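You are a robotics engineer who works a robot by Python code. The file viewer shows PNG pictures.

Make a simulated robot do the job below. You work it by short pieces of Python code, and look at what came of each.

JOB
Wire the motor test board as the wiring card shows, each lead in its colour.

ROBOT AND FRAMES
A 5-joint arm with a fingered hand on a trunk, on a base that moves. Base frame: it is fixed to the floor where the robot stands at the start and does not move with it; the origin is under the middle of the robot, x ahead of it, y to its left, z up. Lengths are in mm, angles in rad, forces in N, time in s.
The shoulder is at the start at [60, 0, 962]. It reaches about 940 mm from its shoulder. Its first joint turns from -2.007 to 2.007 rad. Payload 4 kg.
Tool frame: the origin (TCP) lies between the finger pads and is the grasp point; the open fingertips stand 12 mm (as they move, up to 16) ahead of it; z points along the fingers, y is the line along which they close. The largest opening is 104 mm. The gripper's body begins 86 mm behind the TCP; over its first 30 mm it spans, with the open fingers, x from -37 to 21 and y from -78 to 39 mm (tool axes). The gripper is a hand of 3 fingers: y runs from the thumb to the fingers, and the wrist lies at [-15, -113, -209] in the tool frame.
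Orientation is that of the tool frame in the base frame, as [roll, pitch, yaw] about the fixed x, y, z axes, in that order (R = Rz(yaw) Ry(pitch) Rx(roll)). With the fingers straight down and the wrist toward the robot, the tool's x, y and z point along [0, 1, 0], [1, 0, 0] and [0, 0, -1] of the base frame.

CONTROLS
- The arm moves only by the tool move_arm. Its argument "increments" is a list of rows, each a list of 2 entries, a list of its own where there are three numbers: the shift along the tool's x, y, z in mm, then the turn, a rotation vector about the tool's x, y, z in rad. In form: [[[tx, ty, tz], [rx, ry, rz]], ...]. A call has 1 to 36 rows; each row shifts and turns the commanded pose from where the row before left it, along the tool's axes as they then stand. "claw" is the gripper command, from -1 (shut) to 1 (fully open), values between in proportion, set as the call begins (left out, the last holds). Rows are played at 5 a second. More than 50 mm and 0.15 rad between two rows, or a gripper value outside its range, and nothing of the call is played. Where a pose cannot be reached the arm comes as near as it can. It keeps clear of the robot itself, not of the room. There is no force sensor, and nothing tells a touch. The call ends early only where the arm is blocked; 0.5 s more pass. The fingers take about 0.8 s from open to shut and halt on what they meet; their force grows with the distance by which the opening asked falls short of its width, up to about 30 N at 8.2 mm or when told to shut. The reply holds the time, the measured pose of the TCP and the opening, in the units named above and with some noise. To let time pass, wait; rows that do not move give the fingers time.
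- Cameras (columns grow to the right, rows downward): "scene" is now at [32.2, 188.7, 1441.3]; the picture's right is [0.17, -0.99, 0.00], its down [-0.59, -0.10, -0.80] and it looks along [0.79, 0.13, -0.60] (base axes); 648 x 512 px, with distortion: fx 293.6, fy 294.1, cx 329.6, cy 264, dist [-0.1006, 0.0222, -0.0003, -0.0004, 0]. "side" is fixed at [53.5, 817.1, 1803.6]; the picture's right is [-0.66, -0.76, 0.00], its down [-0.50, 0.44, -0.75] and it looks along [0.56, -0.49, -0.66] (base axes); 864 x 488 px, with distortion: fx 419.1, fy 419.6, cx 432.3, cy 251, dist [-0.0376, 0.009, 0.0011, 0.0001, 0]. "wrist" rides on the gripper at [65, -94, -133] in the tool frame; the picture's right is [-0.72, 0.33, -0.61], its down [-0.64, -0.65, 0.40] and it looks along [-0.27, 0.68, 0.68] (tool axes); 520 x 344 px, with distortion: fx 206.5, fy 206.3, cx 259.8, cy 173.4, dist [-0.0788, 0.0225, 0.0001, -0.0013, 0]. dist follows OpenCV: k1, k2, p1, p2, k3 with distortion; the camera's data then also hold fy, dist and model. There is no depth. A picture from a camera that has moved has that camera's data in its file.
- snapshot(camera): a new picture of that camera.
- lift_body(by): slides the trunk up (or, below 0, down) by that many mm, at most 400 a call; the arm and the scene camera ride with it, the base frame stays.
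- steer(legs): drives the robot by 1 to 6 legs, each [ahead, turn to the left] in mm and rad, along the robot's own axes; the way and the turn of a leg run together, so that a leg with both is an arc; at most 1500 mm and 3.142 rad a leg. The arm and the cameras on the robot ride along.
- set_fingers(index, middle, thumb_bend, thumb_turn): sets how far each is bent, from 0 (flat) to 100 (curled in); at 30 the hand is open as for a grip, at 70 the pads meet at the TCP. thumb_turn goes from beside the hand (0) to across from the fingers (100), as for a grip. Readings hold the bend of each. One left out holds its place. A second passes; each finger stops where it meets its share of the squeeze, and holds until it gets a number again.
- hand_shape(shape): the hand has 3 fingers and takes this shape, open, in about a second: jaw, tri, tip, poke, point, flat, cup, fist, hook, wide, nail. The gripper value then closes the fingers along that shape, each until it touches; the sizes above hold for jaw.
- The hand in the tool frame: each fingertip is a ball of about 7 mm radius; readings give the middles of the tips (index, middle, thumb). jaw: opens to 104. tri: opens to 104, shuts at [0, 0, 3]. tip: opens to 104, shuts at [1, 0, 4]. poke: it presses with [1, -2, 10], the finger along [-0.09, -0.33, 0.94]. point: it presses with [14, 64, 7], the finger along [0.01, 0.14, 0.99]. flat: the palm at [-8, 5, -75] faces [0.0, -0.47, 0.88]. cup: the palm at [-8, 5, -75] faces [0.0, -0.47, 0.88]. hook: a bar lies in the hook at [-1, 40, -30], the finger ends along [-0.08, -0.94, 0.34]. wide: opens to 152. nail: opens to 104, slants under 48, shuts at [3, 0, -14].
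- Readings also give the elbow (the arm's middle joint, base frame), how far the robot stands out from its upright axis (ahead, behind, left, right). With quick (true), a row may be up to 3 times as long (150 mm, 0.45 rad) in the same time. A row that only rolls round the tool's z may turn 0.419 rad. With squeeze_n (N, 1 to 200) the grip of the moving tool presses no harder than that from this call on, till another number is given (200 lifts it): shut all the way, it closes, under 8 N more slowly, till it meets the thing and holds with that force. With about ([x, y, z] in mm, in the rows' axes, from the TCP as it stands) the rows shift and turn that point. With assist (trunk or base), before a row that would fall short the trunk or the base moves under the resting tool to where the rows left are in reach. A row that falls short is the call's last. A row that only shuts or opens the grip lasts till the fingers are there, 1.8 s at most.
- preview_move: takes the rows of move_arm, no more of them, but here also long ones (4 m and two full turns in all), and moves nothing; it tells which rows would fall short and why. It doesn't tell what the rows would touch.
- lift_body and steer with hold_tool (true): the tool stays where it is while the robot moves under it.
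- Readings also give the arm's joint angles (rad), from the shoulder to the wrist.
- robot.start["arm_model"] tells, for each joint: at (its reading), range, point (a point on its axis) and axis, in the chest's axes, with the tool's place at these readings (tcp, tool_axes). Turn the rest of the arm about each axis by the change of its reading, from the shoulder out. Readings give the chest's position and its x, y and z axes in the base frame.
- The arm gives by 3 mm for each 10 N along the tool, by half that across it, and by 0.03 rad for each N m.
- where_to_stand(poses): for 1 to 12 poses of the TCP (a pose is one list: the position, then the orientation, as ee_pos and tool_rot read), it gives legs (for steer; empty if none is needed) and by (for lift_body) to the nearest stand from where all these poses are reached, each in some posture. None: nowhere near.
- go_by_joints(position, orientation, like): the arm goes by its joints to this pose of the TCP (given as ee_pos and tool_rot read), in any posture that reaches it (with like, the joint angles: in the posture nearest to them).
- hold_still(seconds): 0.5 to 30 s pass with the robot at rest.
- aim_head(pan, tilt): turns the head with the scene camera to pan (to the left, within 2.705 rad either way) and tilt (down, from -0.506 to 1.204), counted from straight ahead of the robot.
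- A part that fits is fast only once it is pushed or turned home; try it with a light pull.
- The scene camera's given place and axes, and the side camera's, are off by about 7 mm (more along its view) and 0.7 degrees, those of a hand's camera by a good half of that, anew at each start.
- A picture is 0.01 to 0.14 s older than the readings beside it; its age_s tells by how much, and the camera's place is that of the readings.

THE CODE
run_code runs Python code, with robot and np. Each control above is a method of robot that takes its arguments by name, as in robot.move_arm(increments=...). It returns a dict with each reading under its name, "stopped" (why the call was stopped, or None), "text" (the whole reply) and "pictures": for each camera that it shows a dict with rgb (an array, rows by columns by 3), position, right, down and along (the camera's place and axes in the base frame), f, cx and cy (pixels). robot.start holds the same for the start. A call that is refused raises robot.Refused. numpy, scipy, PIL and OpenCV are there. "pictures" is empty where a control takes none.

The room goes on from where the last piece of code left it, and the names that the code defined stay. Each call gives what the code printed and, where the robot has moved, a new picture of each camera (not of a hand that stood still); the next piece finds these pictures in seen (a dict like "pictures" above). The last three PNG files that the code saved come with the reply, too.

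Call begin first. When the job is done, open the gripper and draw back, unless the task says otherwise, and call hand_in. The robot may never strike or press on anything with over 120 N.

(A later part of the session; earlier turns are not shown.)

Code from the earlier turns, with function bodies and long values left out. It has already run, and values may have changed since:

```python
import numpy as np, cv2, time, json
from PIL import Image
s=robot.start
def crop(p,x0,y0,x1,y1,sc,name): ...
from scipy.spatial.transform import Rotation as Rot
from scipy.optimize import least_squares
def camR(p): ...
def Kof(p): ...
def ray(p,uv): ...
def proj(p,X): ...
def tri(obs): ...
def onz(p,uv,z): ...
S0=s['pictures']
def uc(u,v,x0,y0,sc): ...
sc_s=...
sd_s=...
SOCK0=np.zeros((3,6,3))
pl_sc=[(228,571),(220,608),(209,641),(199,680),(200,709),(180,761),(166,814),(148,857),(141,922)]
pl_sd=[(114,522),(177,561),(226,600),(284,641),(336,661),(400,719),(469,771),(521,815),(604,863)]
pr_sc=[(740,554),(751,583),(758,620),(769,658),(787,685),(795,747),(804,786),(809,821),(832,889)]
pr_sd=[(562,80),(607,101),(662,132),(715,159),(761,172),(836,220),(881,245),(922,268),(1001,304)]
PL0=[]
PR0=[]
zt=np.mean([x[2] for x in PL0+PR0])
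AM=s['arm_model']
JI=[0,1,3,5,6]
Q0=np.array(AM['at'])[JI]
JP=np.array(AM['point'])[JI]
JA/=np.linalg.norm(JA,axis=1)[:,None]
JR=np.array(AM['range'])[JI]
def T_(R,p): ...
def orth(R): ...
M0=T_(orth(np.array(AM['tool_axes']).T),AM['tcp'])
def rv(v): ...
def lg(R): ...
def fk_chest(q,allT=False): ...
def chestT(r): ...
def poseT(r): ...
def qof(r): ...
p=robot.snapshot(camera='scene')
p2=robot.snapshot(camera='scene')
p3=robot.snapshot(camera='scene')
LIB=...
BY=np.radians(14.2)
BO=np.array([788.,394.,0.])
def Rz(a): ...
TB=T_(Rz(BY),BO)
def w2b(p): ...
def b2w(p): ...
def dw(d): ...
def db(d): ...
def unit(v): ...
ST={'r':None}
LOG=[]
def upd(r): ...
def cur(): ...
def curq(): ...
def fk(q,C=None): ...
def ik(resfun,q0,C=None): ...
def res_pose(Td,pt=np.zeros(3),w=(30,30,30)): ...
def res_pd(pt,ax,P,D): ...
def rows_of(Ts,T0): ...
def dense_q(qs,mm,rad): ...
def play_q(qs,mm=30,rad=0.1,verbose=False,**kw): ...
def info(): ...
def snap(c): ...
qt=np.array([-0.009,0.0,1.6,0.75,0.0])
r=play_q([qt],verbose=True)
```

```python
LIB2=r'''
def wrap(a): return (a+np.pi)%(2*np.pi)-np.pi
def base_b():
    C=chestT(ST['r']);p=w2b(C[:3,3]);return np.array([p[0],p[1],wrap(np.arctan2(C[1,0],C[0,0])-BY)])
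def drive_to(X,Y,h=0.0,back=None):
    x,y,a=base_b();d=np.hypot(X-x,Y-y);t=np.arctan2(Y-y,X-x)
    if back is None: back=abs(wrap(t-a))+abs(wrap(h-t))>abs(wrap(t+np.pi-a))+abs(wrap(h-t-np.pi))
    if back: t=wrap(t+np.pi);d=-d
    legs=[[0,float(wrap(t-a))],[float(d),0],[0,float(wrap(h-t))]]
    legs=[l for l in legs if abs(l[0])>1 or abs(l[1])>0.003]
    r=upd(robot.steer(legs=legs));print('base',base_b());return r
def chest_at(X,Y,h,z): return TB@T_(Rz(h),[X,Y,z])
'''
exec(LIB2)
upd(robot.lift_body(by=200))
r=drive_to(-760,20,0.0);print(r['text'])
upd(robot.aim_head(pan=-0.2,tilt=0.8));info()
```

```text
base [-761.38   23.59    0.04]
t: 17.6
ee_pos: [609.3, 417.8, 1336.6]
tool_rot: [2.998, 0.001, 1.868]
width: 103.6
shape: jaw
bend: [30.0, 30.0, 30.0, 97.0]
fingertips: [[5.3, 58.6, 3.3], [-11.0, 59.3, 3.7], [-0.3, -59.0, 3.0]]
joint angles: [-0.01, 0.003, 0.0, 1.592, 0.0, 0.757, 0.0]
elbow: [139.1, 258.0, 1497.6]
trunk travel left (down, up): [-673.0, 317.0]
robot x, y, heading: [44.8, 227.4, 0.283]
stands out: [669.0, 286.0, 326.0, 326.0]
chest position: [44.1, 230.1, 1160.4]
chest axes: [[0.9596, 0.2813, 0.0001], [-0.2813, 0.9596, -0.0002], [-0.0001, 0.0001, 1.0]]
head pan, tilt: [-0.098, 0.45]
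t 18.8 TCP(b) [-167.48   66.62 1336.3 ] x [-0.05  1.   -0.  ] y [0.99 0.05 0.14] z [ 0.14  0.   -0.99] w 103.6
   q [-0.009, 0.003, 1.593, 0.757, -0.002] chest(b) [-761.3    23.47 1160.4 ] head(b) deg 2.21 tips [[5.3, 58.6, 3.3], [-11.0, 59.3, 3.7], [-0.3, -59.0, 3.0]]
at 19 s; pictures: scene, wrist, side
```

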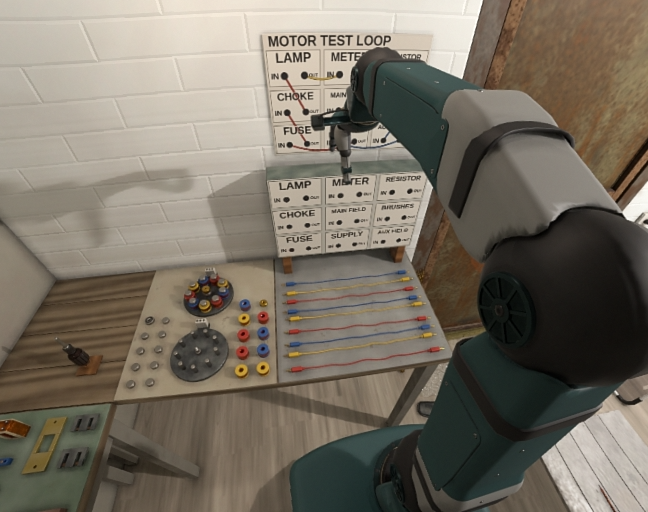

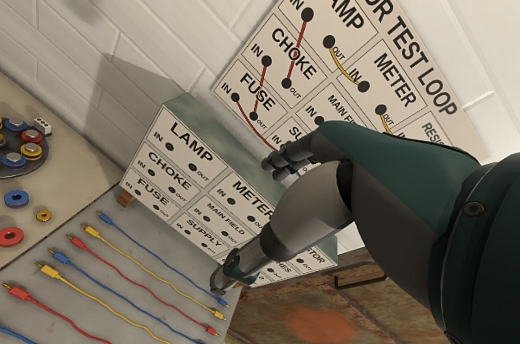

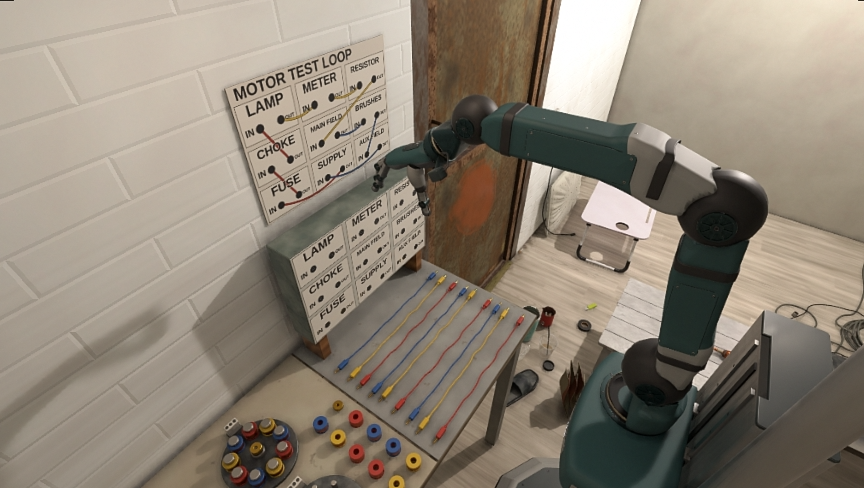

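```python
LIB3=r'''
def poseb(P,ydir,zdir):
    z=unit(dw(zdir));y=dw(ydir);y=unit(y-z*(y@z));return T_(np.c_[np.cross(y,z),y,z],b2w(P))
def line_q(Td,pt=np.zeros(3),step=15,w=(30,30,30),q0=None):
    q=curq() if q0 is None else q0;T0=fk(q);P0=T0[:3,:3]@pt+T0[:3,3];P1=Td[:3,:3]@pt+Td[:3,3];dr=lg(T0[:3,:3].T@Td[:3,:3])
    n=int(max(1,np.ceil(np.linalg.norm(P1-P0)/step),np.ceil(np.linalg.norm(dr)/0.1)));qs=[]
    for k in range(1,n+1):
        R=T0[:3,:3]@rv(dr*k/n);P=P0+(P1-P0)*k/n
        q,e=ik(res_pose(T_(R,P-R@pt),pt,w),q);qs.append(q)
    T=fk(q);ep=np.linalg.norm(T[:3,:3]@pt+T[:3,3]-P1);er=lg(Td[:3,:3].T@T[:3,:3])
    if ep>1: raise Exception('unreachable %.1f'%ep)
    return qs,er
Z0=[[0,0,0],[0,0,0]]
def claw(c,n=1,**kw): return upd(robot.move_arm(increments=[Z0]*n,claw=float(c),**kw))
def cw(w): return 2*w/104-1
def tile(ims,nc,name,sc=1):
    h=max(i.shape[0] for i in ims);w=max(i.shape[1] for i in ims);nr=-(-len(ims)//nc)
    A=np.zeros((nr*h,nc*w,3),np.uint8)
    for k,i in enumerate(ims): A[(k//nc)*h:(k//nc)*h+i.shape[0],(k%nc)*w:(k%nc)*w+i.shape[1]]=i
    if sc!=1: A=cv2.resize(A,None,fx=sc,fy=sc,interpolation=cv2.INTER_CUBIC)
    Image.fromarray(A).save(name)
def zoom(im,x0,y0,x1,y1,sc):
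    im=im['rgb'] if isinstance(im,dict) else im
    im=cv2.copyMakeBorder(im,300,300,300,300,cv2.BORDER_CONSTANT)
    return cv2.resize(np.ascontiguousarray(im[y0+300:y1+300,x0+300:x1+300]),None,fx=sc,fy=sc,interpolation=cv2.INTER_CUBIC)
def t2w(T,p): return np.asarray(p,float)@T[:3,:3].T+T[:3,3]
def w2t(T,p): return (np.asarray(p,float)-T[:3,3])@T[:3,:3]
'''
exec(LIB3)
qs,er=line_q(poseb([-280,40,1000],[1,0,0],[0,0,-1]));print(er);play_q(qs);info()
ims=[];ims2=[]
for sh in ['jaw','tri','tip','nail']:
    upd(robot.hand_shape(shape=sh))
    for w in (30,14):
        r=claw(cw(w));print(sh,w,r['width'],r['fingertips'],r['bend'])
    pw=snap('wrist');im=zoom(pw,170,130,330,270,4)
    for x in (-40,-30,-20,-10,0,10,20,30,40):
        u,v=proj(pw,t2w(cur(),[x,0,4]))[0];cv2.circle(im,(int((u-170+.5)*4),int((v-130+.5)*4)),3,(255,0,255) if x<0 else (0,255,0),-1)
    ims.append(im)
    ps=snap('side');u,v=proj(ps,cur()[:3,3])[0].astype(int);ims2.append(zoom(ps,u-50,v-70,u+50,v+20,6))
tile(ims,2,'a.png');tile(ims2,2,'b.png')
```

```text
[ 0. -0.  0.]
t 24.2 TCP(b) [-281.08   39.56 1000.5 ] x [-0.  1.  0.] y [1. 0. 0.] z [ 0.  0. -1.] w 103.6
   q [0.038, 0.15, 2.435, -0.093, 0.0] chest(b) [-761.43   23.4  1160.4 ] head(b) deg 2.2 tips [[5.3, 58.6, 3.3], [-11.0, 59.3, 3.7], [-0.3, -59.0, 3.0]]
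jaw 30 29.0 [[6.4, 17.3, 2.6], [-10.8, 19.1, 3.1], [1.4, -16.3, 1.2]] [64.0, 61.0, 60.0, 100.0]
jaw 14 14.2 [[5.7, 12.7, 3.8], [-11.8, 14.2, 3.7], [0.1, -14.6, 3.8]] [65.0, 65.0, 65.0, 100.0]
tri 30 28.3 [[9.2, 20.7, 3.7], [-8.9, 20.6, 4.0], [-0.9, -20.0, 2.1]] [60.0, 60.0, 60.0, 100.0]
tri 14 15.8 [[9.5, 13.4, 3.9], [-9.8, 13.9, 3.2], [-0.2, -13.1, 2.2]] [66.0, 66.0, 64.0, 100.0]
tip 30 29.3 [[0.1, 18.5, 2.6], [-9.1, -3.9, -47.0], [0.4, -20.2, 2.1]] [61.0, 93.0, 59.0, 100.0]
tip 14 14.3 [[1.7, 10.2, 3.3], [-8.9, -3.3, -48.4], [0.1, -9.3, 1.5]] [69.0, 94.0, 65.0, 100.0]
nail 30 29.8 [[2.8, 22.0, -14.1], [-9.2, -3.0, -47.0], [1.3, -23.1, -15.7]] [71.0, 93.0, 50.0, 100.0]
nail 14 13.2 [[4.3, 12.0, -14.8], [-9.5, -4.5, -48.6], [3.4, -14.1, -16.6]] [74.0, 94.0, 50.0, 100.0]
at 40 s; pictures: scene, wrist, side, a.png, b.png
```

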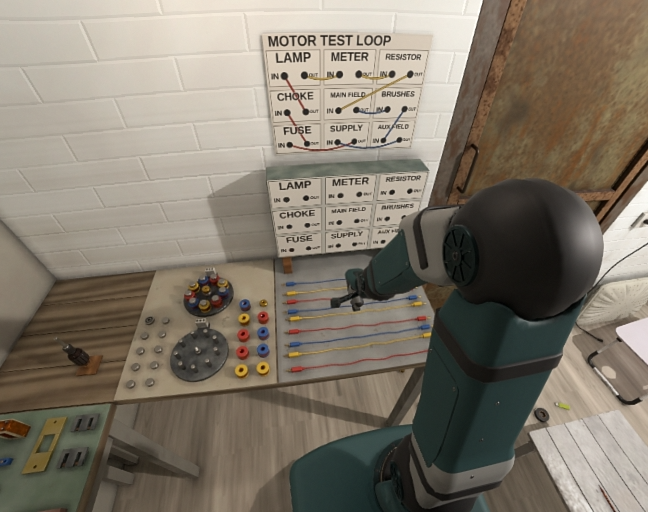

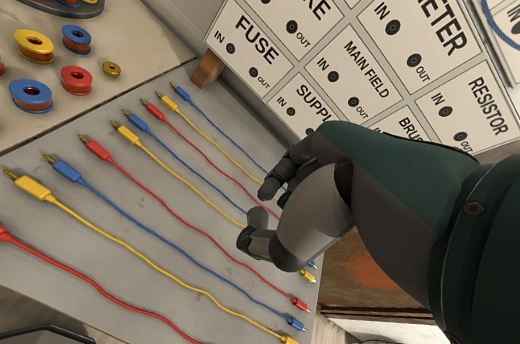

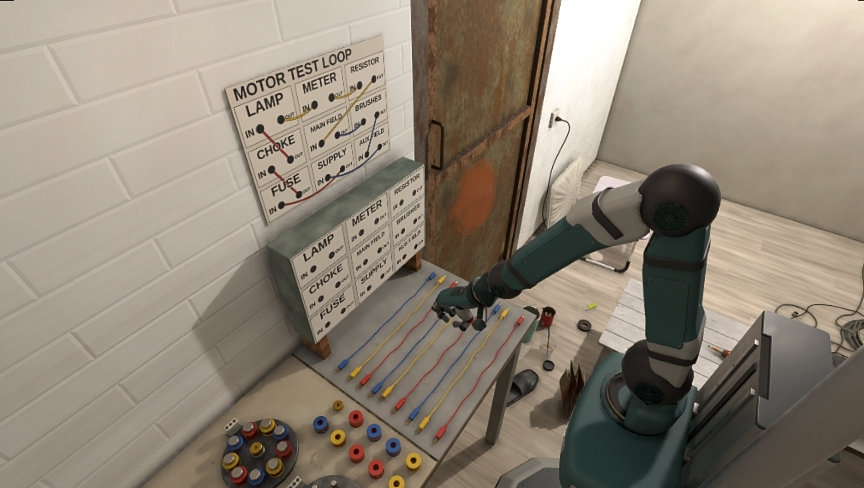

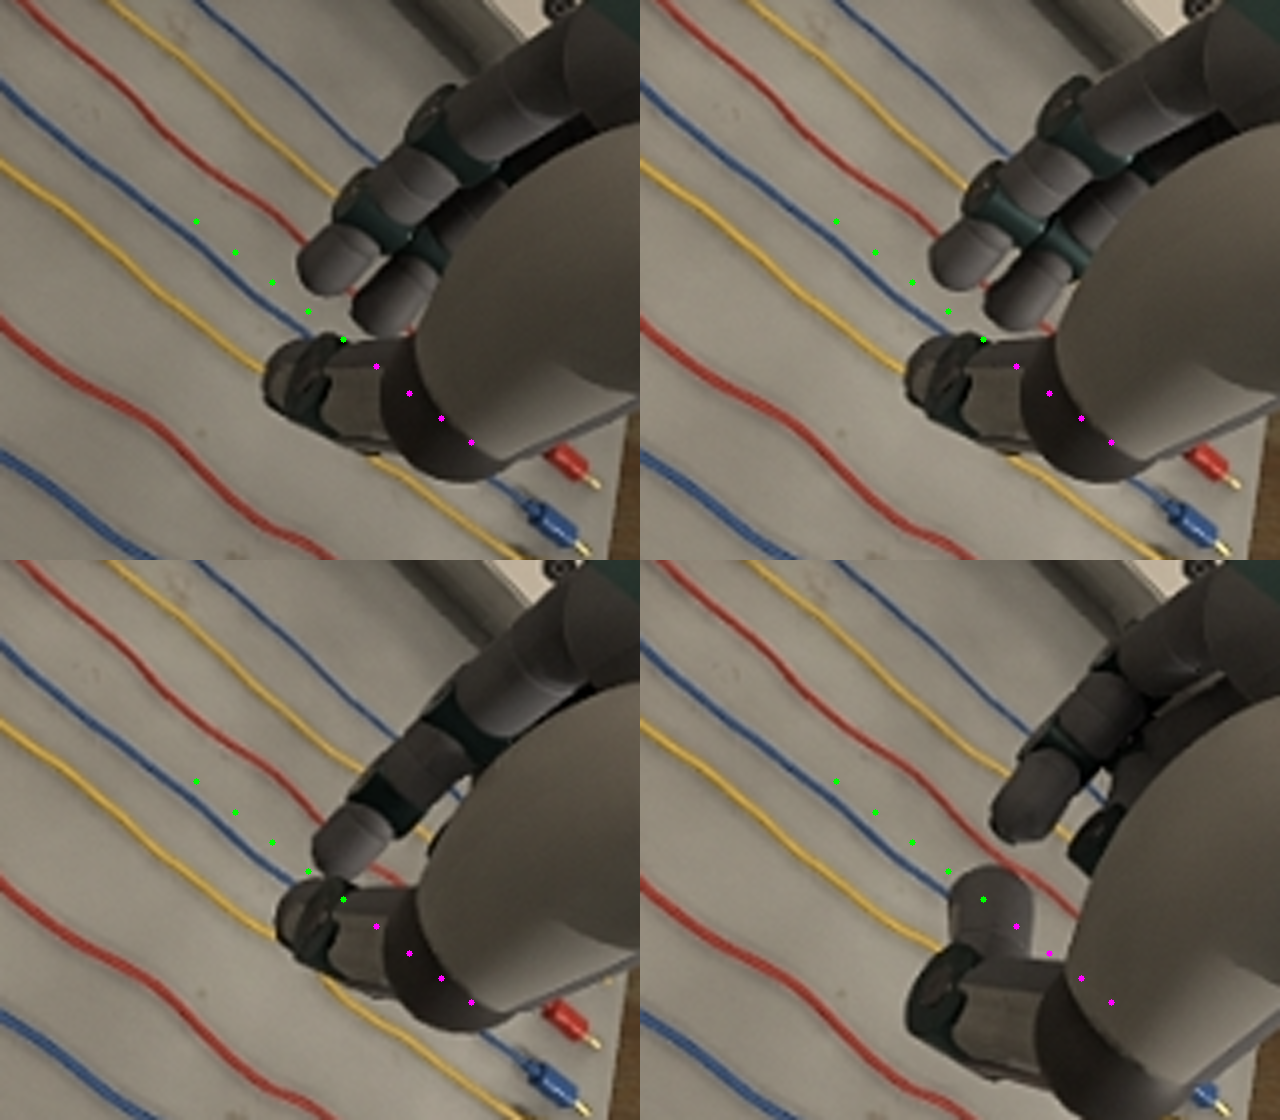

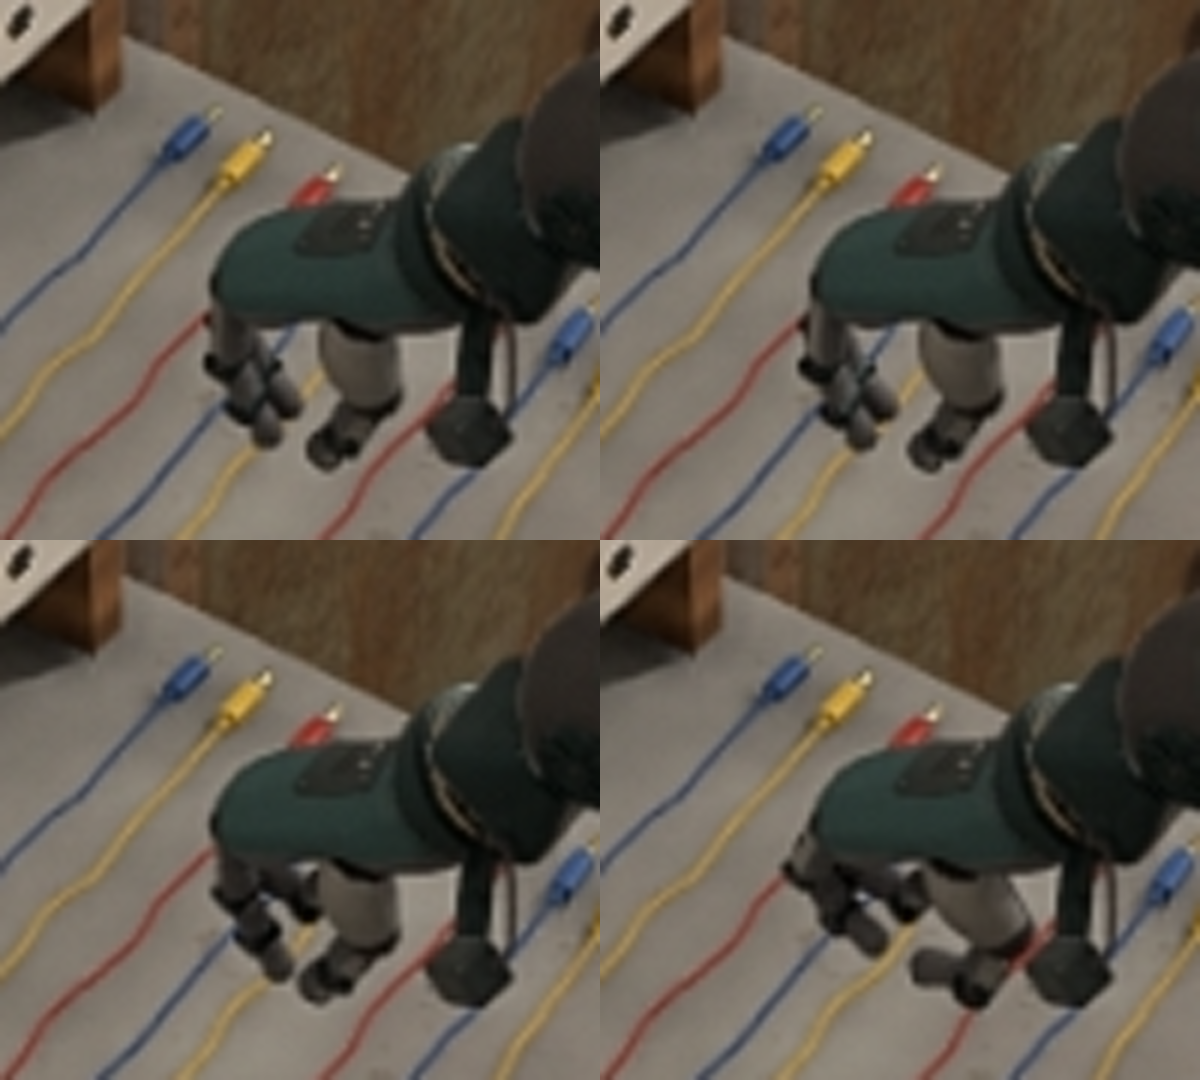

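```python
LIB4=r'''
ZT=824.
HS=np.array([[8,14,3,8],[-11,14,3,8],[0,-14,3,8],[8,25,-20,10],[-11,25,-20,10],[8,35,-50,11],[-13,35,-50,11],[5,30,-85,16],[-17,30,-85,16],[-8,0,-105,30],[-10,-35,-120,32],[0,-25,-20,10],[-3,-38,-50,15],[-5,-42,-80,20],[-15,-71,-153,42],[-15,-113,-209,50],[68,-102,-141,24],[35,-95,-155,18]],float)
HN=['idx','mid','th','i2','m2','i3','m3','kn1','kn2','palm','palm2','t2','t3','t4','roll','wrist','cam','camarm']
def boxd(P,lo,hi):
    d=np.maximum(np.maximum(np.array(lo)-P,P-np.array(hi)),0);return np.linalg.norm(d,axis=-1)
def clear(q,C=None,skip=0):
    C=chestT(ST['r']) if C is None else C
    T,Ts=fk_chest(q,True);T=C@T
    el=t2w(C@Ts[1],JP[2]);wr=t2w(C@Ts[2],JP[3])
    P=np.vstack([t2w(T,HS[:,:3])]+[el+(wr-el)*k for k in (0,.25,.5,.75)]);R=np.r_[HS[:,3],[60,55,50,50]]
    N=HN+['elbow','fa1','fa2','fa3'];P=w2b(P)
    d={'board':boxd(P,[0,-245,915],[90,245,1220])-R,'wall':85-P[:,0]-R,'table':boxd(P,[-420,-265,0],[100,1000,ZT])-R,'spools':boxd(P,[-420,290,0],[100,1000,ZT+45])-R,
       'feet':np.minimum(boxd(P,[-5,195,0],[90,230,915]),boxd(P,[-5,-230,0],[90,-195,915]))-R}
    return {k:(round(float(v[skip:].min()),1),N[skip+int(v[skip:].argmin())]) for k,v in d.items()}
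def minclear(qs,C=None,skip=0,q0=None):
    out={}
    for q in dense_q([curq() if q0 is None else q0]+list(qs),20,0.1):
        for k,v in clear(q,C,skip).items():
            if k not in out or v[0]<out[k][0]: out[k]=v
    return out
def safe_play(qs,m=15,**kw):
    c=minclear(qs)
    if min(v[0] for v in c.values())<m: raise Exception('clearance %s'%c)
    return play_q(qs,**kw)
AX=M0[:3,:3].T@JA[4]
def ik_ppr(Pb,pitch,q7,q0=None,C=None):
    C=chestT(ST['r']) if C is None else C;P=b2w(Pb)
    def f(q):
        T=C@fk_chest(q);return np.r_[T[:3,3]-P,200*((q[1]+q[2]+q[3]-np.pi/2)-pitch),200*(q[4]-q7)]
    q0=curq() if q0 is None else q0
    lo,hi=JR[:,0]+0.01,JR[:,1]-0.01
    sol=least_squares(f,np.clip(q0,lo+1e-4,hi-1e-4),bounds=(lo,hi));return sol.x,np.linalg.norm(sol.fun)
def shot(cams=('wrist',)):
    return dict(r=ST['r'],T=cur(),**{c:snap(c) for c in cams})
def still(t=0.5): return upd(robot.hold_still(seconds=t))
'''
exec(LIB4)
upd(robot.hand_shape(shape='tri'));claw(cw(14))
CAL=[]
plan=[([-70,0,1080],0.5,0),([-60,-120,1060],0.5,0),([-60,110,1060],0.5,0),([-70,0,1000],0.8,0.9),([-60,-150,1000],0.9,1.2),([-70,120,1100],0.9,1.3),([-70,0,1050],0.6,-0.9),([-130,0,1020],0.3,0.3)]
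q=curq();QS=[]
for P,pi,q7 in plan:
    q2,e=ik_ppr(P,pi,q7,q);print(P,q2,round(e,2),minclear([q2],q0=q));q=q2;QS.append(q2)
```

```text
[-70, 0, 1080] [ 0.1   0.42  1.97 -0.31  0.  ] 0.0 {'board': (45.0, 'i2'), 'wall': (130.0, 'i2'), 'table': (170.0, 'th'), 'spools': (269.7, 'idx'), 'feet': (239.4, 'idx')}
[-60, -120, 1060] [ 0.28  0.51  1.88 -0.32  0.  ] 0.0 {'board': (34.0, 'i2'), 'wall': (119.0, 'i2'), 'table': (219.5, 'th'), 'spools': (347.0, 'cam'), 'feet': (158.1, 'mid')}
[-60, 110, 1060] [-0.07  0.49  1.92 -0.34  0.  ] 0.0 {'board': (24.7, 'i2'), 'wall': (109.7, 'i2'), 'table': (219.5, 'th'), 'spools': (249.2, 'th'), 'feet': (163.4, 'idx')}
[-70, 0, 1000] [ 0.14  0.58  1.86 -0.07  0.9 ] 0.0 {'board': (33.5, 'i3'), 'wall': (118.5, 'i3'), 'table': (158.3, 'mid'), 'spools': (250.8, 'th'), 'feet': (163.0, 'idx')}
[-60, -150, 1000] [0.36 0.66 1.69 0.12 1.2 ] 0.0 {'board': (36.9, 'idx'), 'wall': (121.9, 'idx'), 'table': (155.3, 'mid'), 'spools': (315.7, 'th'), 'feet': (90.1, 'mid')}
[-70, 120, 1100] [-0.05  0.43  1.75  0.29  1.3 ] 0.0 {'board': (26.1, 'idx'), 'wall': (111.1, 'idx'), 'table': (162.1, 'mid'), 'spools': (274.0, 'th'), 'feet': (100.3, 'mid')}
[-70, 0, 1050] [ 0.05  0.47  1.92 -0.22 -0.9 ] 0.0 {'board': (40.0, 'i3'), 'wall': (125.0, 'i3'), 'table': (211.5, 'idx'), 'spools': (268.1, 'th'), 'feet': (187.7, 'idx')}
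[-130, 0, 1020] [ 0.13  0.51  2.28 -0.92  0.3 ] 0.0 {'board': (47.9, 'm2'), 'wall': (132.9, 'm2'), 'table': (175.5, 'th'), 'spools': (277.2, 'cam'), 'feet': (218.1, 'i2')}
at 43 s; pictures: scene, wrist, side
```

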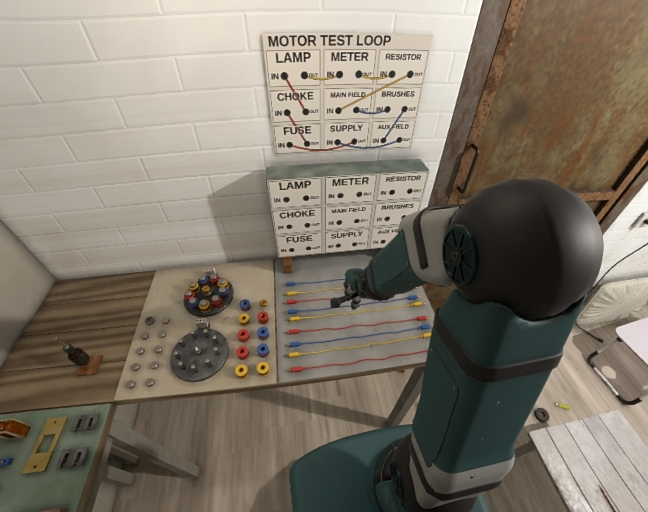

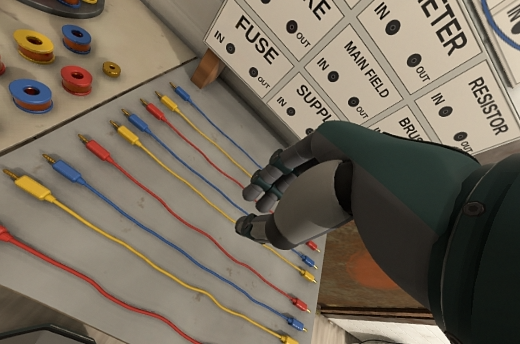

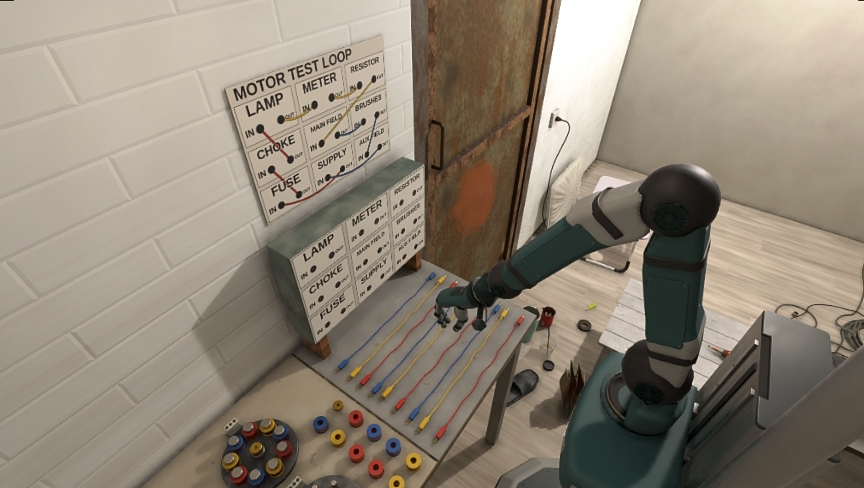

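```python
for q in QS:
    safe_play([q]);still();CAL.append(shot(('wrist','scene','side')));print(curq()-q, w2b(cur()[:3,3])-w2b(fk(curq())[:3,3]))
tile([c['wrist']['rgb'] for c in CAL],3,'a.png')
crop(CAL[1]['wrist'],0,0,300,260,4,'b.png')
```

```text
[ 0. -0. -0.  0.  0.] [-1.5  -1.32 -0.53]
[-0. -0.  0. -0. -0.] [-2.23  0.3  -1.69]
[-0.  0.  0. -0. -0.] [-2.15 -0.41 -2.03]
[-0.    0.01 -0.01  0.01 -0.  ] [-1.7  -1.31  0.87]
[ 0.   -0.01  0.01 -0.01  0.  ] [-2.09  0.7  -1.4 ]
[ 0.   -0.    0.    0.01  0.  ] [-1.83 -0.8  -1.54]
[-0.    0.   -0.01  0.    0.  ] [-1.63 -0.38 -0.2 ]
[ 0.  0. -0. -0. -0.] [-1.65  1.18  1.03]
at 68 s; pictures: scene, wrist, side, a.png, b.png
```

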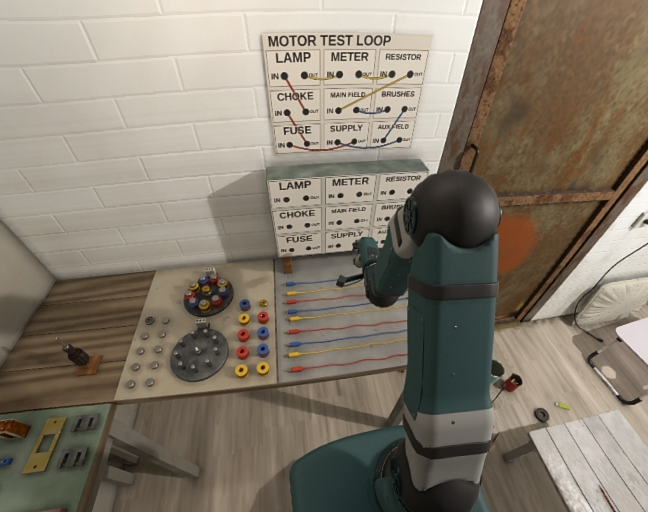

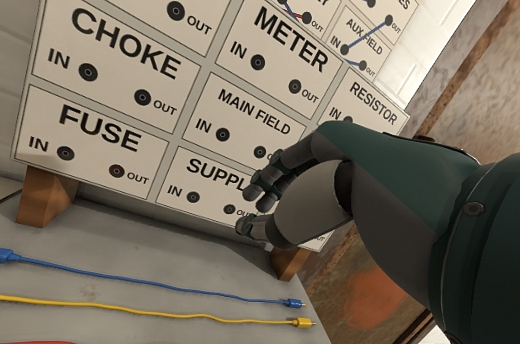

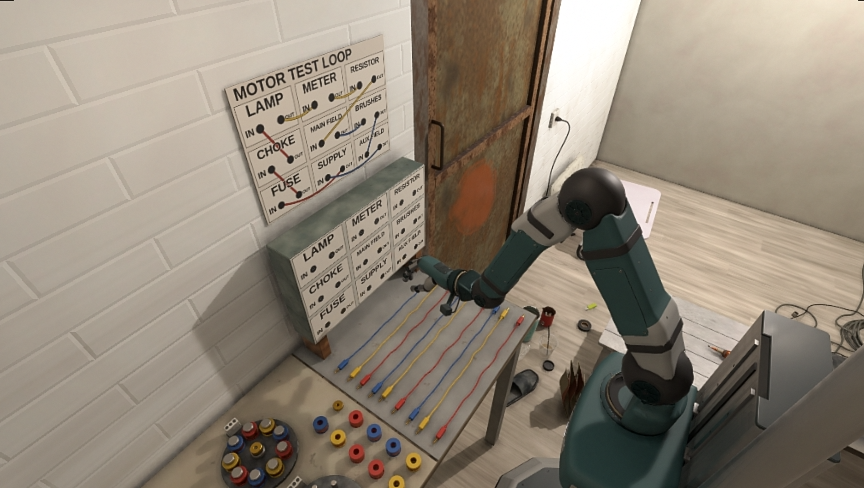

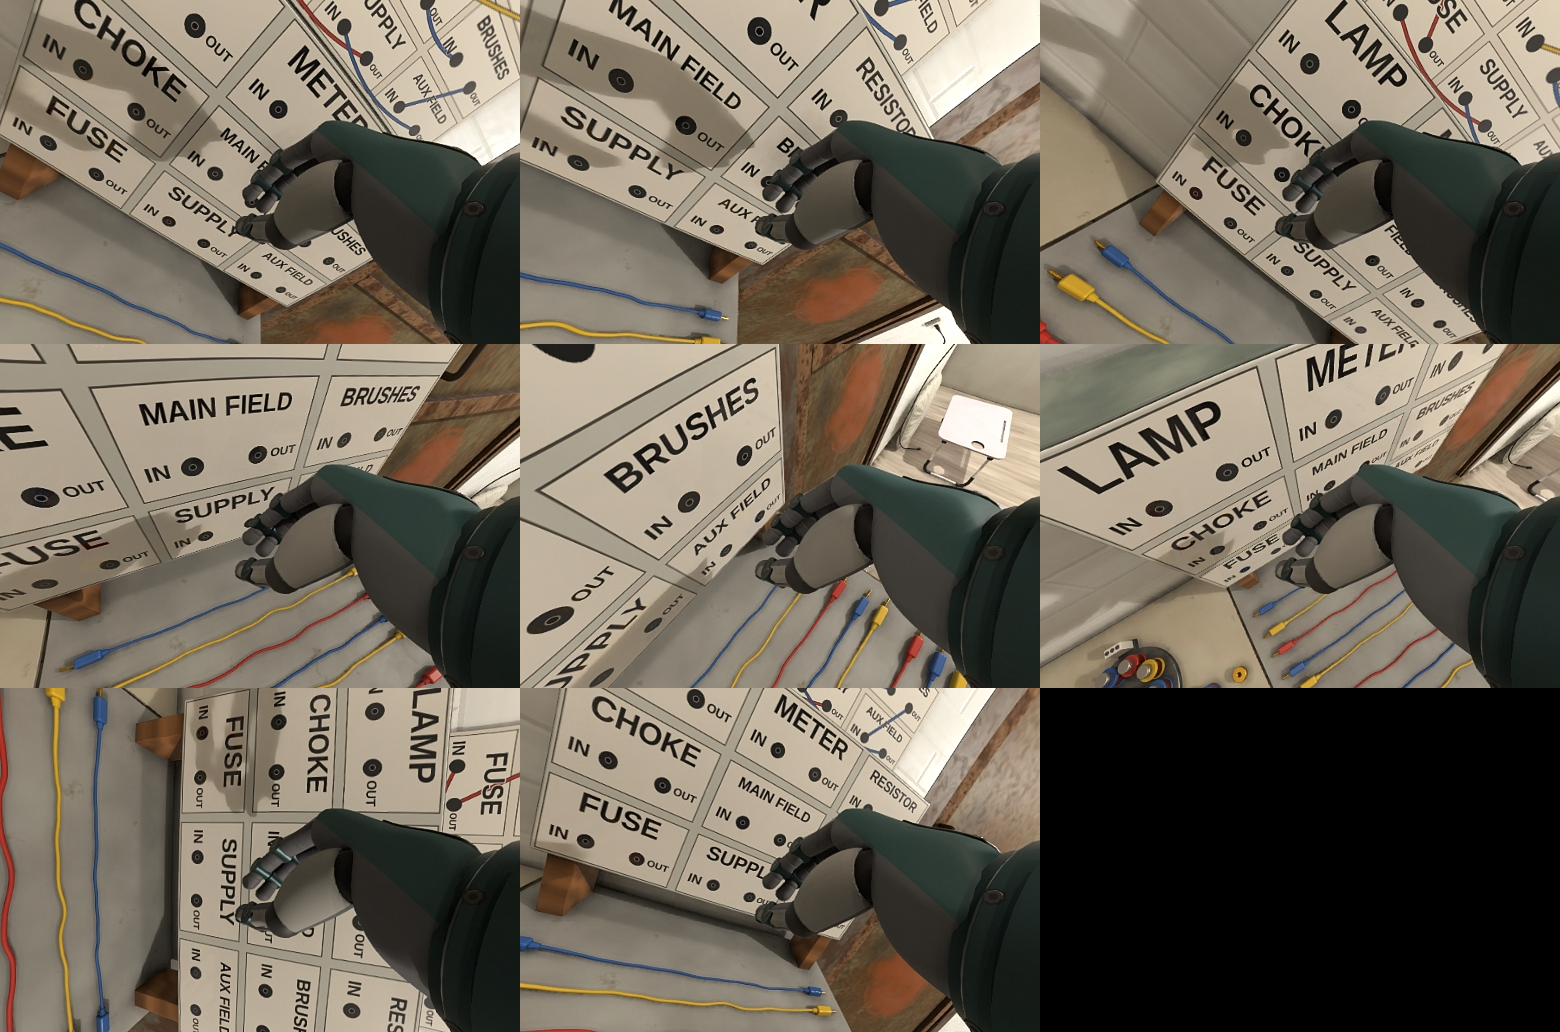

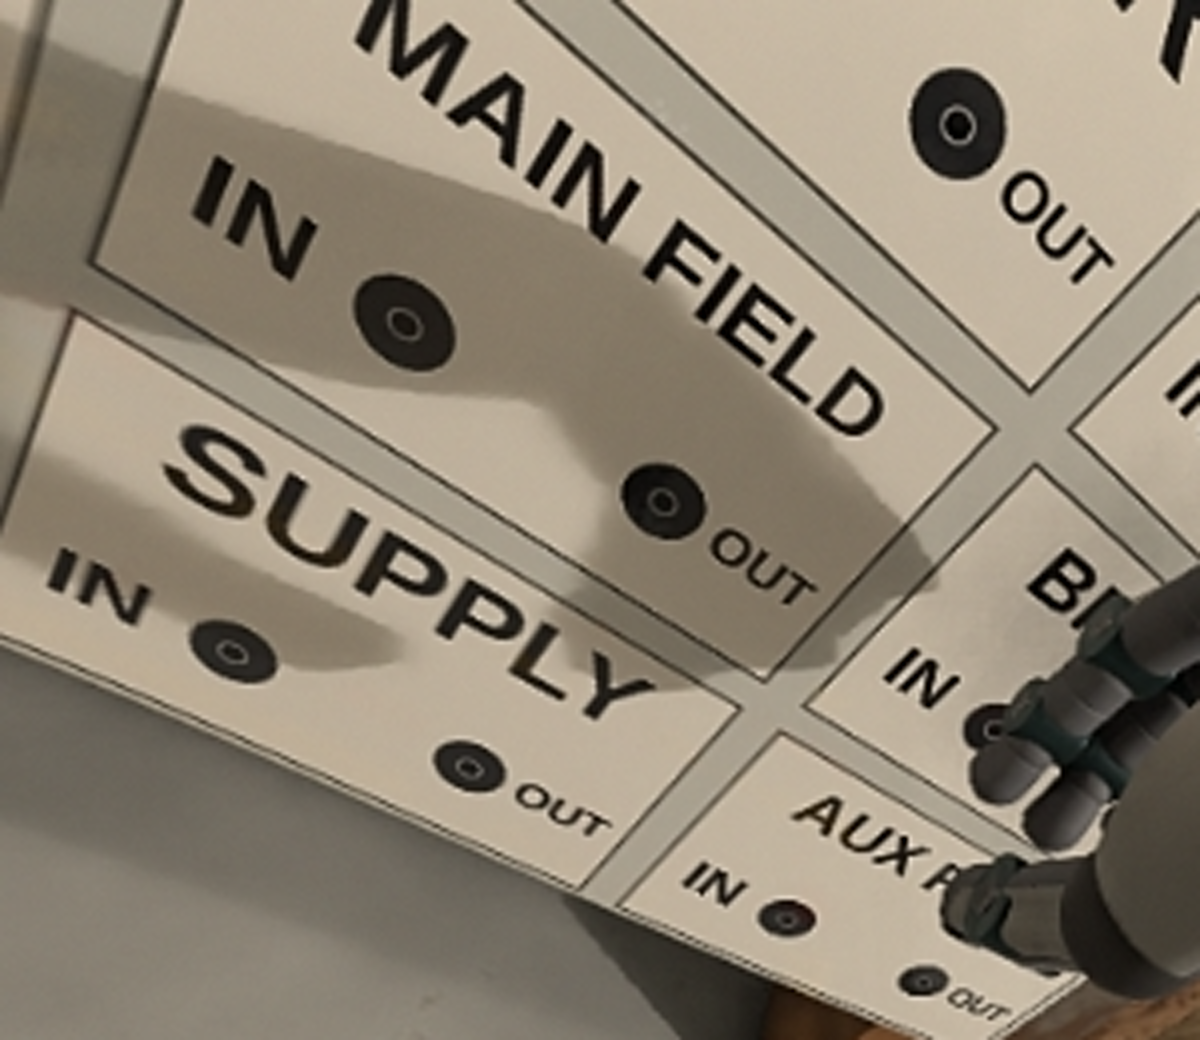

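```python
def camT(p): return T_(orth(camR(p).T),p['position'])
np.set_printoptions(precision=3,suppress=True,linewidth=170)
Xs=[]
for c in CAL:
    X=np.linalg.inv(c['T'])@camT(c['wrist']);X2=np.linalg.inv(fk(qof(c['r']),chestT(c['r'])))@camT(c['wrist']);Xs.append(X)
    print(X[:3,3],lg(X[:3,:3]),'|',X2[:3,3],lg(X2[:3,:3]))
for i in range(5):
    r=still();pw=snap('wrist');print(r['ee_pos'],r['tool_rot'],r['joint angles'],pw['position'],pw['along']*1000)
```

```text
[  67.     -94.39  -131.655] [-0.676  0.834  2.347] | [  65.733  -96.009 -131.585] [-0.677  0.834  2.346]
[  64.85   -93.909 -131.849] [-0.679  0.835  2.344] | [  64.659  -96.248 -131.483] [-0.678  0.832  2.346]
[  65.277  -93.546 -132.31 ] [-0.678  0.836  2.345] | [  65.04   -96.18  -131.525] [-0.676  0.835  2.346]
[  64.504  -94.668 -129.506] [-0.673  0.838  2.346] | [  63.876  -94.93  -131.105] [-0.678  0.836  2.346]
[  64.259  -94.134 -132.361] [-0.677  0.839  2.348] | [  62.31   -94.725 -132.038] [-0.68   0.834  2.346]
[  65.5    -95.258 -129.954] [-0.679  0.836  2.343] | [  63.244  -95.166 -129.844] [-0.681  0.835  2.344]
[  65.953  -92.754 -131.514] [-0.678  0.835  2.345] | [  66.872  -94.303 -131.728] [-0.681  0.836  2.346]
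[  63.541  -94.547 -131.105] [-0.677  0.836  2.346] | [  64.553  -95.959 -132.577] [-0.678  0.839  2.345]
[661.0, 361.6, 1019.4] [2.528, -0.281, 1.639] [0.129, 0.515, 0.0, 2.278, 0.0, -0.923, 0.295] [ 505.4  397.6 1087.7] [ 961.9 -147.9 -229.8]
[661.0, 361.6, 1019.4] [2.528, -0.281, 1.639] [0.129, 0.515, 0.0, 2.278, 0.0, -0.923, 0.295] [ 505.4  397.6 1087.7] [ 961.9 -147.9 -229.8]
[661.0, 361.6, 1019.4] [2.528, -0.281, 1.639] [0.129, 0.515, 0.0, 2.278, 0.0, -0.923, 0.295] [ 505.4  397.6 1087.7] [ 961.9 -147.8 -229.9]
[661.0, 361.6, 1019.4] [2.528, -0.281, 1.639] [0.129, 0.515, 0.0, 2.278, 0.0, -0.923, 0.295] [ 505.4  397.6 1087.7] [ 961.9 -147.8 -229.9]
[661.0, 361.6, 1019.4] [2.528, -0.281, 1.639] [0.129, 0.515, 0.0, 2.278, 0.0, -0.923, 0.295] [ 505.4  397.6 1087.7] [ 961.9 -147.8 -229.8]
at 70 s; pictures: scene, wrist, side
```

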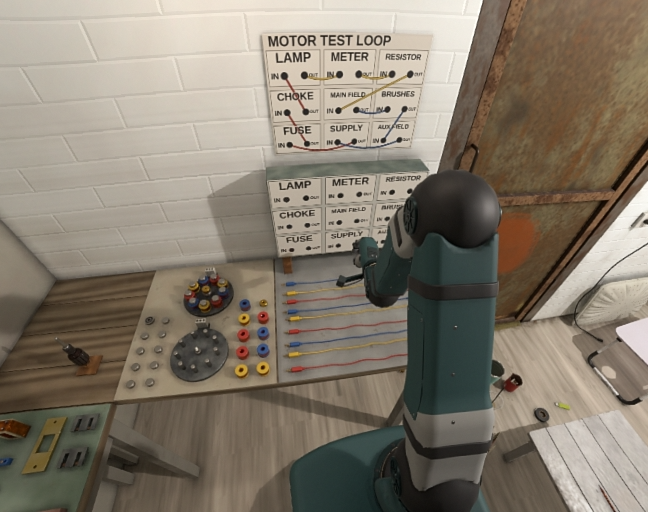

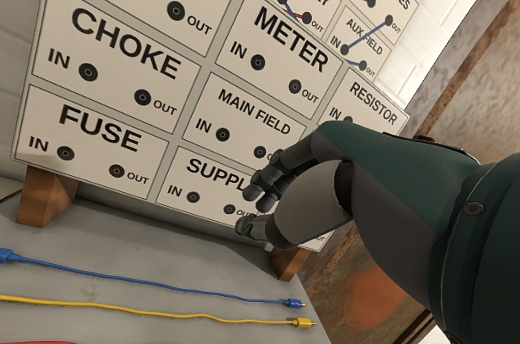

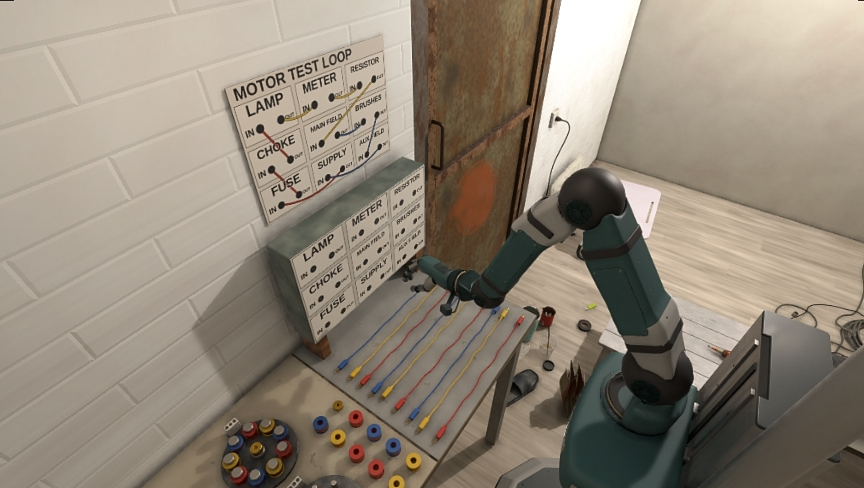

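```python
LIB5=r'''
def withT(p,T):
    d=dict(p);d['position']=T[:3,3].copy();d['right']=T[:3,0].copy();d['down']=T[:3,1].copy();d['along']=T[:3,2].copy();return d
def rectify(p,O,U,V,half,res,interp=cv2.INTER_CUBIC):
    hu,hv=(half,half) if np.isscalar(half) else half
    gu=np.arange(-hu,hu+res/2,res);gv=np.arange(-hv,hv+res/2,res);uu,vv=np.meshgrid(gu,gv)
    X=O+uu[...,None]*U+vv[...,None]*V;uv=fproj(p,X.reshape(-1,3)).reshape(len(gv),len(gu),2).astype(np.float32)
    return cv2.remap(p['rgb'],uv[...,0],uv[...,1],interp,borderMode=cv2.BORDER_CONSTANT),uv
def fproj(p,X):
    X=np.atleast_2d(np.asarray(X,float));Xc=(X-p['position'])@camR(p).T
    z=np.maximum(Xc[:,2],1e-3);x=Xc[:,0]/z;y=Xc[:,1]/z;k1,k2,p1,p2,k3=p['dist'];r2=np.minimum(x*x+y*y,9);f=1+k1*r2+k2*r2*r2+k3*r2**3
    xd=x*f+2*p1*x*y+p2*(r2+2*x*x);yd=y*f+p1*(r2+2*y*y)+2*p2*x*y
    return np.clip(np.c_[p['f']*xd+p['cx'],p['fy']*yd+p['cy']],-1e4,1e4)
proj=fproj
HANDMASK=np.zeros((344,520),np.uint8)
cv2.fillPoly(HANDMASK,[np.array([[232,222],[240,186],[268,150],[322,116],[400,122],[480,148],[520,150],[520,344],[440,344],[400,280],[352,232],[295,256],[240,244]])],1)
def find_disc(p,Sw,search=10,mask=None,rad=9.0):
    U=dw([0,-1,0]);V=dw([0,0,-1]);res=0.5;half=12+search
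    uvc=fproj(p,Sw)[0];H,W=p['rgb'].shape[:2]
    if not(3<uvc[0]<W-3 and 3<uvc[1]<H-3) or (Sw-p['position'])@p['along']<20: return None
    im,uv=rectify(p,Sw,U,V,half,res)
    g=im.astype(np.float32).mean(2)
    gu=np.arange(-12,12.01,res);rr=np.hypot(*np.meshgrid(gu,gu));tp=np.clip((rr-rad)/1.5+.5,0,1).astype(np.float32);mk=((rr<=12)&(rr>4.5)).astype(np.float32)
    sc=cv2.matchTemplate(g,tp,cv2.TM_CCOEFF_NORMED,mask=mk);sc[~np.isfinite(sc)]=0
    j,i=np.unravel_index(sc.argmax(),sc.shape)
    if min(i,j)<1 or max(i,j)>sc.shape[0]-2: return None
    di=0.5*(sc[j,i-1]-sc[j,i+1])/(sc[j,i-1]-2*sc[j,i]+sc[j,i+1]);dj=0.5*(sc[j-1,i]-sc[j+1,i])/(sc[j-1,i]-2*sc[j,i]+sc[j+1,i])
    X=Sw+U*((i+di)*res-search)+V*((j+dj)*res-search)
    ring=fproj(p,np.array([X+11*(U*np.cos(t)+V*np.sin(t)) for t in np.arange(0,6.28,0.4)]))
    if ring.min()<1 or ring[:,0].max()>W-2 or ring[:,1].max()>H-2: return None
    if mask is not None and mask[ring[:,1].astype(int),ring[:,0].astype(int)].any(): return None
    return fproj(p,X)[0],float(sc[j,i])
def grid(g):
    du,di,dz=g
    return np.array([[[0,(1-c//2)*du+(0.5 if c%2==0 else -0.5)*di,(1-r)*dz] for c in range(6)] for r in range(3)])
'''
exec(LIB5)
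SW=b2w(grid([161,57.5,100])+[0,0,1045])
OBS=[]
for k,c in enumerate(CAL):
    n=0
    for r_ in range(3):
        for c_ in range(6):
            d=find_disc(c['wrist'],SW[r_,c_],14,HANDMASK)
            if d and d[1]>0.85: OBS.append((k,r_,c_,d[0]));n+=1
    print(k,n)
def D6(v): return T_(rv(v[3:6]),v[:3])
def ba(src,show=True):
    base=[src(c) for c in CAL]
    def f(x):
        B=TB@T_(rv([0,0,x[3]]),[x[0],x[1],1045+x[2]]);G=t2w(B,grid(x[4:7]));E=D6(x[7:13])
        return np.concatenate([fproj(withT(CAL[k]['wrist'],base[k]@E),G[r_,c_])[0]-uv for k,r_,c_,uv in OBS])
    sol=least_squares(f,np.r_[0,0,0,0,161,57.5,100,np.zeros(6)],loss='soft_l1',f_scale=0.5,x_scale='jac')
    print(sol.x,'rms',np.sqrt(np.mean(sol.fun**2)),'med',np.median(abs(sol.fun)));return sol
XC=T_(orth(np.mean([X[:3,:3] for X in Xs],0)),np.mean([X[:3,3] for X in Xs],0))
s1=ba(lambda c:camT(c['wrist']));s2=ba(lambda c:c['T']@XC);s3=ba(lambda c:fk(qof(c['r']),chestT(c['r']))@XC)
```

```text
0 12
1 7
2 11
3 8
4 5
5 10
6 12
7 8
[ -1.761   0.932   0.743  -0.002 160.699  57.762 100.388   0.658   3.113  -3.808   0.001   0.004  -0.004] rms 0.3692075991755545 med 0.2113747715568195
[ -3.257  -0.328   1.998  -0.003 159.127  57.282  99.548   1.761   2.667  -3.108  -0.002   0.005  -0.005] rms 0.5374992162273595 med 0.18622594252008184
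[  0.114  -0.065   1.846  -0.001 160.561  57.703 100.331   1.385   3.051  -3.343  -0.      0.005  -0.005] rms 0.5543521564298626 med 0.3043239549346879
at 70 s; pictures: none, as the robot has not moved
```

```python
x=s1.x;Bm=TB@T_(rv([0,0,x[3]]),[x[0],x[1],1045+x[2]]);G=t2w(Bm,grid(x[4:7]));E=D6(x[7:13])
OBS=[]
for k,c in enumerate(CAL):
    pp=withT(c['wrist'],camT(c['wrist'])@E)
    for r_ in range(3):
        for c_ in range(6):
            d=find_disc(pp,G[r_,c_],4,HANDMASK)
            if d and d[1]>0.85: OBS.append((k,r_,c_,d[0]))
s1=ba(lambda c:camT(c['wrist']))
x=s1.x;Bm=TB@T_(rv([0,0,x[3]]),[x[0],x[1],1045+x[2]]);G=t2w(Bm,grid(x[4:7]));E=D6(x[7:13])
for k,c in enumerate(CAL):
    ob=[o for o in OBS if o[0]==k];T0=camT(c['wrist'])@E
    f=lambda v:np.concatenate([fproj(withT(c['wrist'],T0@D6(v)),G[o[1],o[2]])[0]-o[3] for o in ob])
    sol=least_squares(f,np.zeros(6),x_scale='jac');Tt=T0@D6(sol.x)@np.linalg.inv(XC@E)
    Tc=camT(c['wrist'])@np.linalg.inv(XC)
    print(k,len(ob),'rms',np.sqrt(np.mean(f(np.zeros(6))**2)).round(2),np.sqrt(np.mean(sol.fun**2)).round(3),'cam',db(Tc[:3,3]-Tt[:3,3]).round(2),'ee',db(c['T'][:3,3]-Tt[:3,3]).round(2),'fk',db(fk(qof(c['r']),chestT(c['r']))[:3,3]-Tt[:3,3]).round(2),'rot',(1000*lg(Tc[:3,:3]@Tt[:3,:3].T)).round(1),(1000*lg(c['T'][:3,:3]@Tt[:3,:3].T)).round(1))
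pp=withT(CAL[7]['wrist'],camT(CAL[7]['wrist'])@E)
im,_=rectify(pp,Bm[:3,3],dw([0,-1,0]),dw([0,0,-1]),(260,240),0.5);Image.fromarray(im).save('a.png')
pp=withT(CAL[1]['wrist'],camT(CAL[1]['wrist'])@E)
im,_=rectify(pp,G[0,3],dw([0,-1,0]),dw([0,0,-1]),15,0.05);Image.fromarray(im).save('b.png')
```

```text
[ -1.754   0.952   0.769  -0.002 160.638  57.695 100.348   0.583   3.019  -3.708   0.001   0.004  -0.004] rms 0.3711525935979181 med 0.20592499139234377
0 12 rms 0.72 0.078 cam [0.03 1.07 0.14] ee [ 0.45 -0.91  0.26] fk [1.95 0.41 0.79] rot [-0.6  1.3  0.5] [-1.1 -1.   0.6]
1 7 rms 0.19 0.049 cam [-0.57 -0.11  0.17] ee [-0.41  0.31 -0.52] fk [1.83 0.01 1.17] rot [ 0.8 -2.7 -0.2] [ 2.9 -3.2 -0.1]
2 11 rms 0.22 0.049 cam [-0.36 -0.43  0.12] ee [-0.52 -0.58 -1.18] fk [ 1.63 -0.17  0.85] rot [ 1.3 -1.8  1.3] [ 1.8 -1.1  1.2]
3 8 rms 0.23 0.077 cam [ 0.3   0.26 -0.45] ee [-0.03 -0.88  1.2 ] fk [1.68 0.43 0.32] rot [-0.4 -2.7 -0.9] [-3.1 -0.3 -1.5]
4 6 rms 0.35 0.097 cam [-0.59 -0.19  0.58] ee [0.6  0.51 0.22] fk [ 2.69 -0.19  1.62] rot [-0.1 -2.4 -0.5] [-0.4 -1.6  2.7]
5 10 rms 0.22 0.057 cam [ 0.3   0.18 -0.61] ee [ 0.38 -1.33 -0.24] fk [ 2.21 -0.53  1.3 ] rot [-2.  -2.8 -0.9] [ 0.  -3.1 -2.4]
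6 12 rms 0.16 0.09 cam [ 0.06 -0.05 -0.26] ee [-0.59 -1.45 -0.17] fk [ 1.04 -1.07  0.04] rot [ 0.1 -2.  -0.8] [ 0.7 -1.  -0.5]
7 8 rms 0.39 0.06 cam [-0.77 -0.03 -0.38] ee [-0.25  1.36  0.46] fk [ 1.4   0.18 -0.56] rot [-0.1 -1.9 -3.8] [-0.5 -2.1 -3.2]
at 70 s; pictures: a.png, b.png
```

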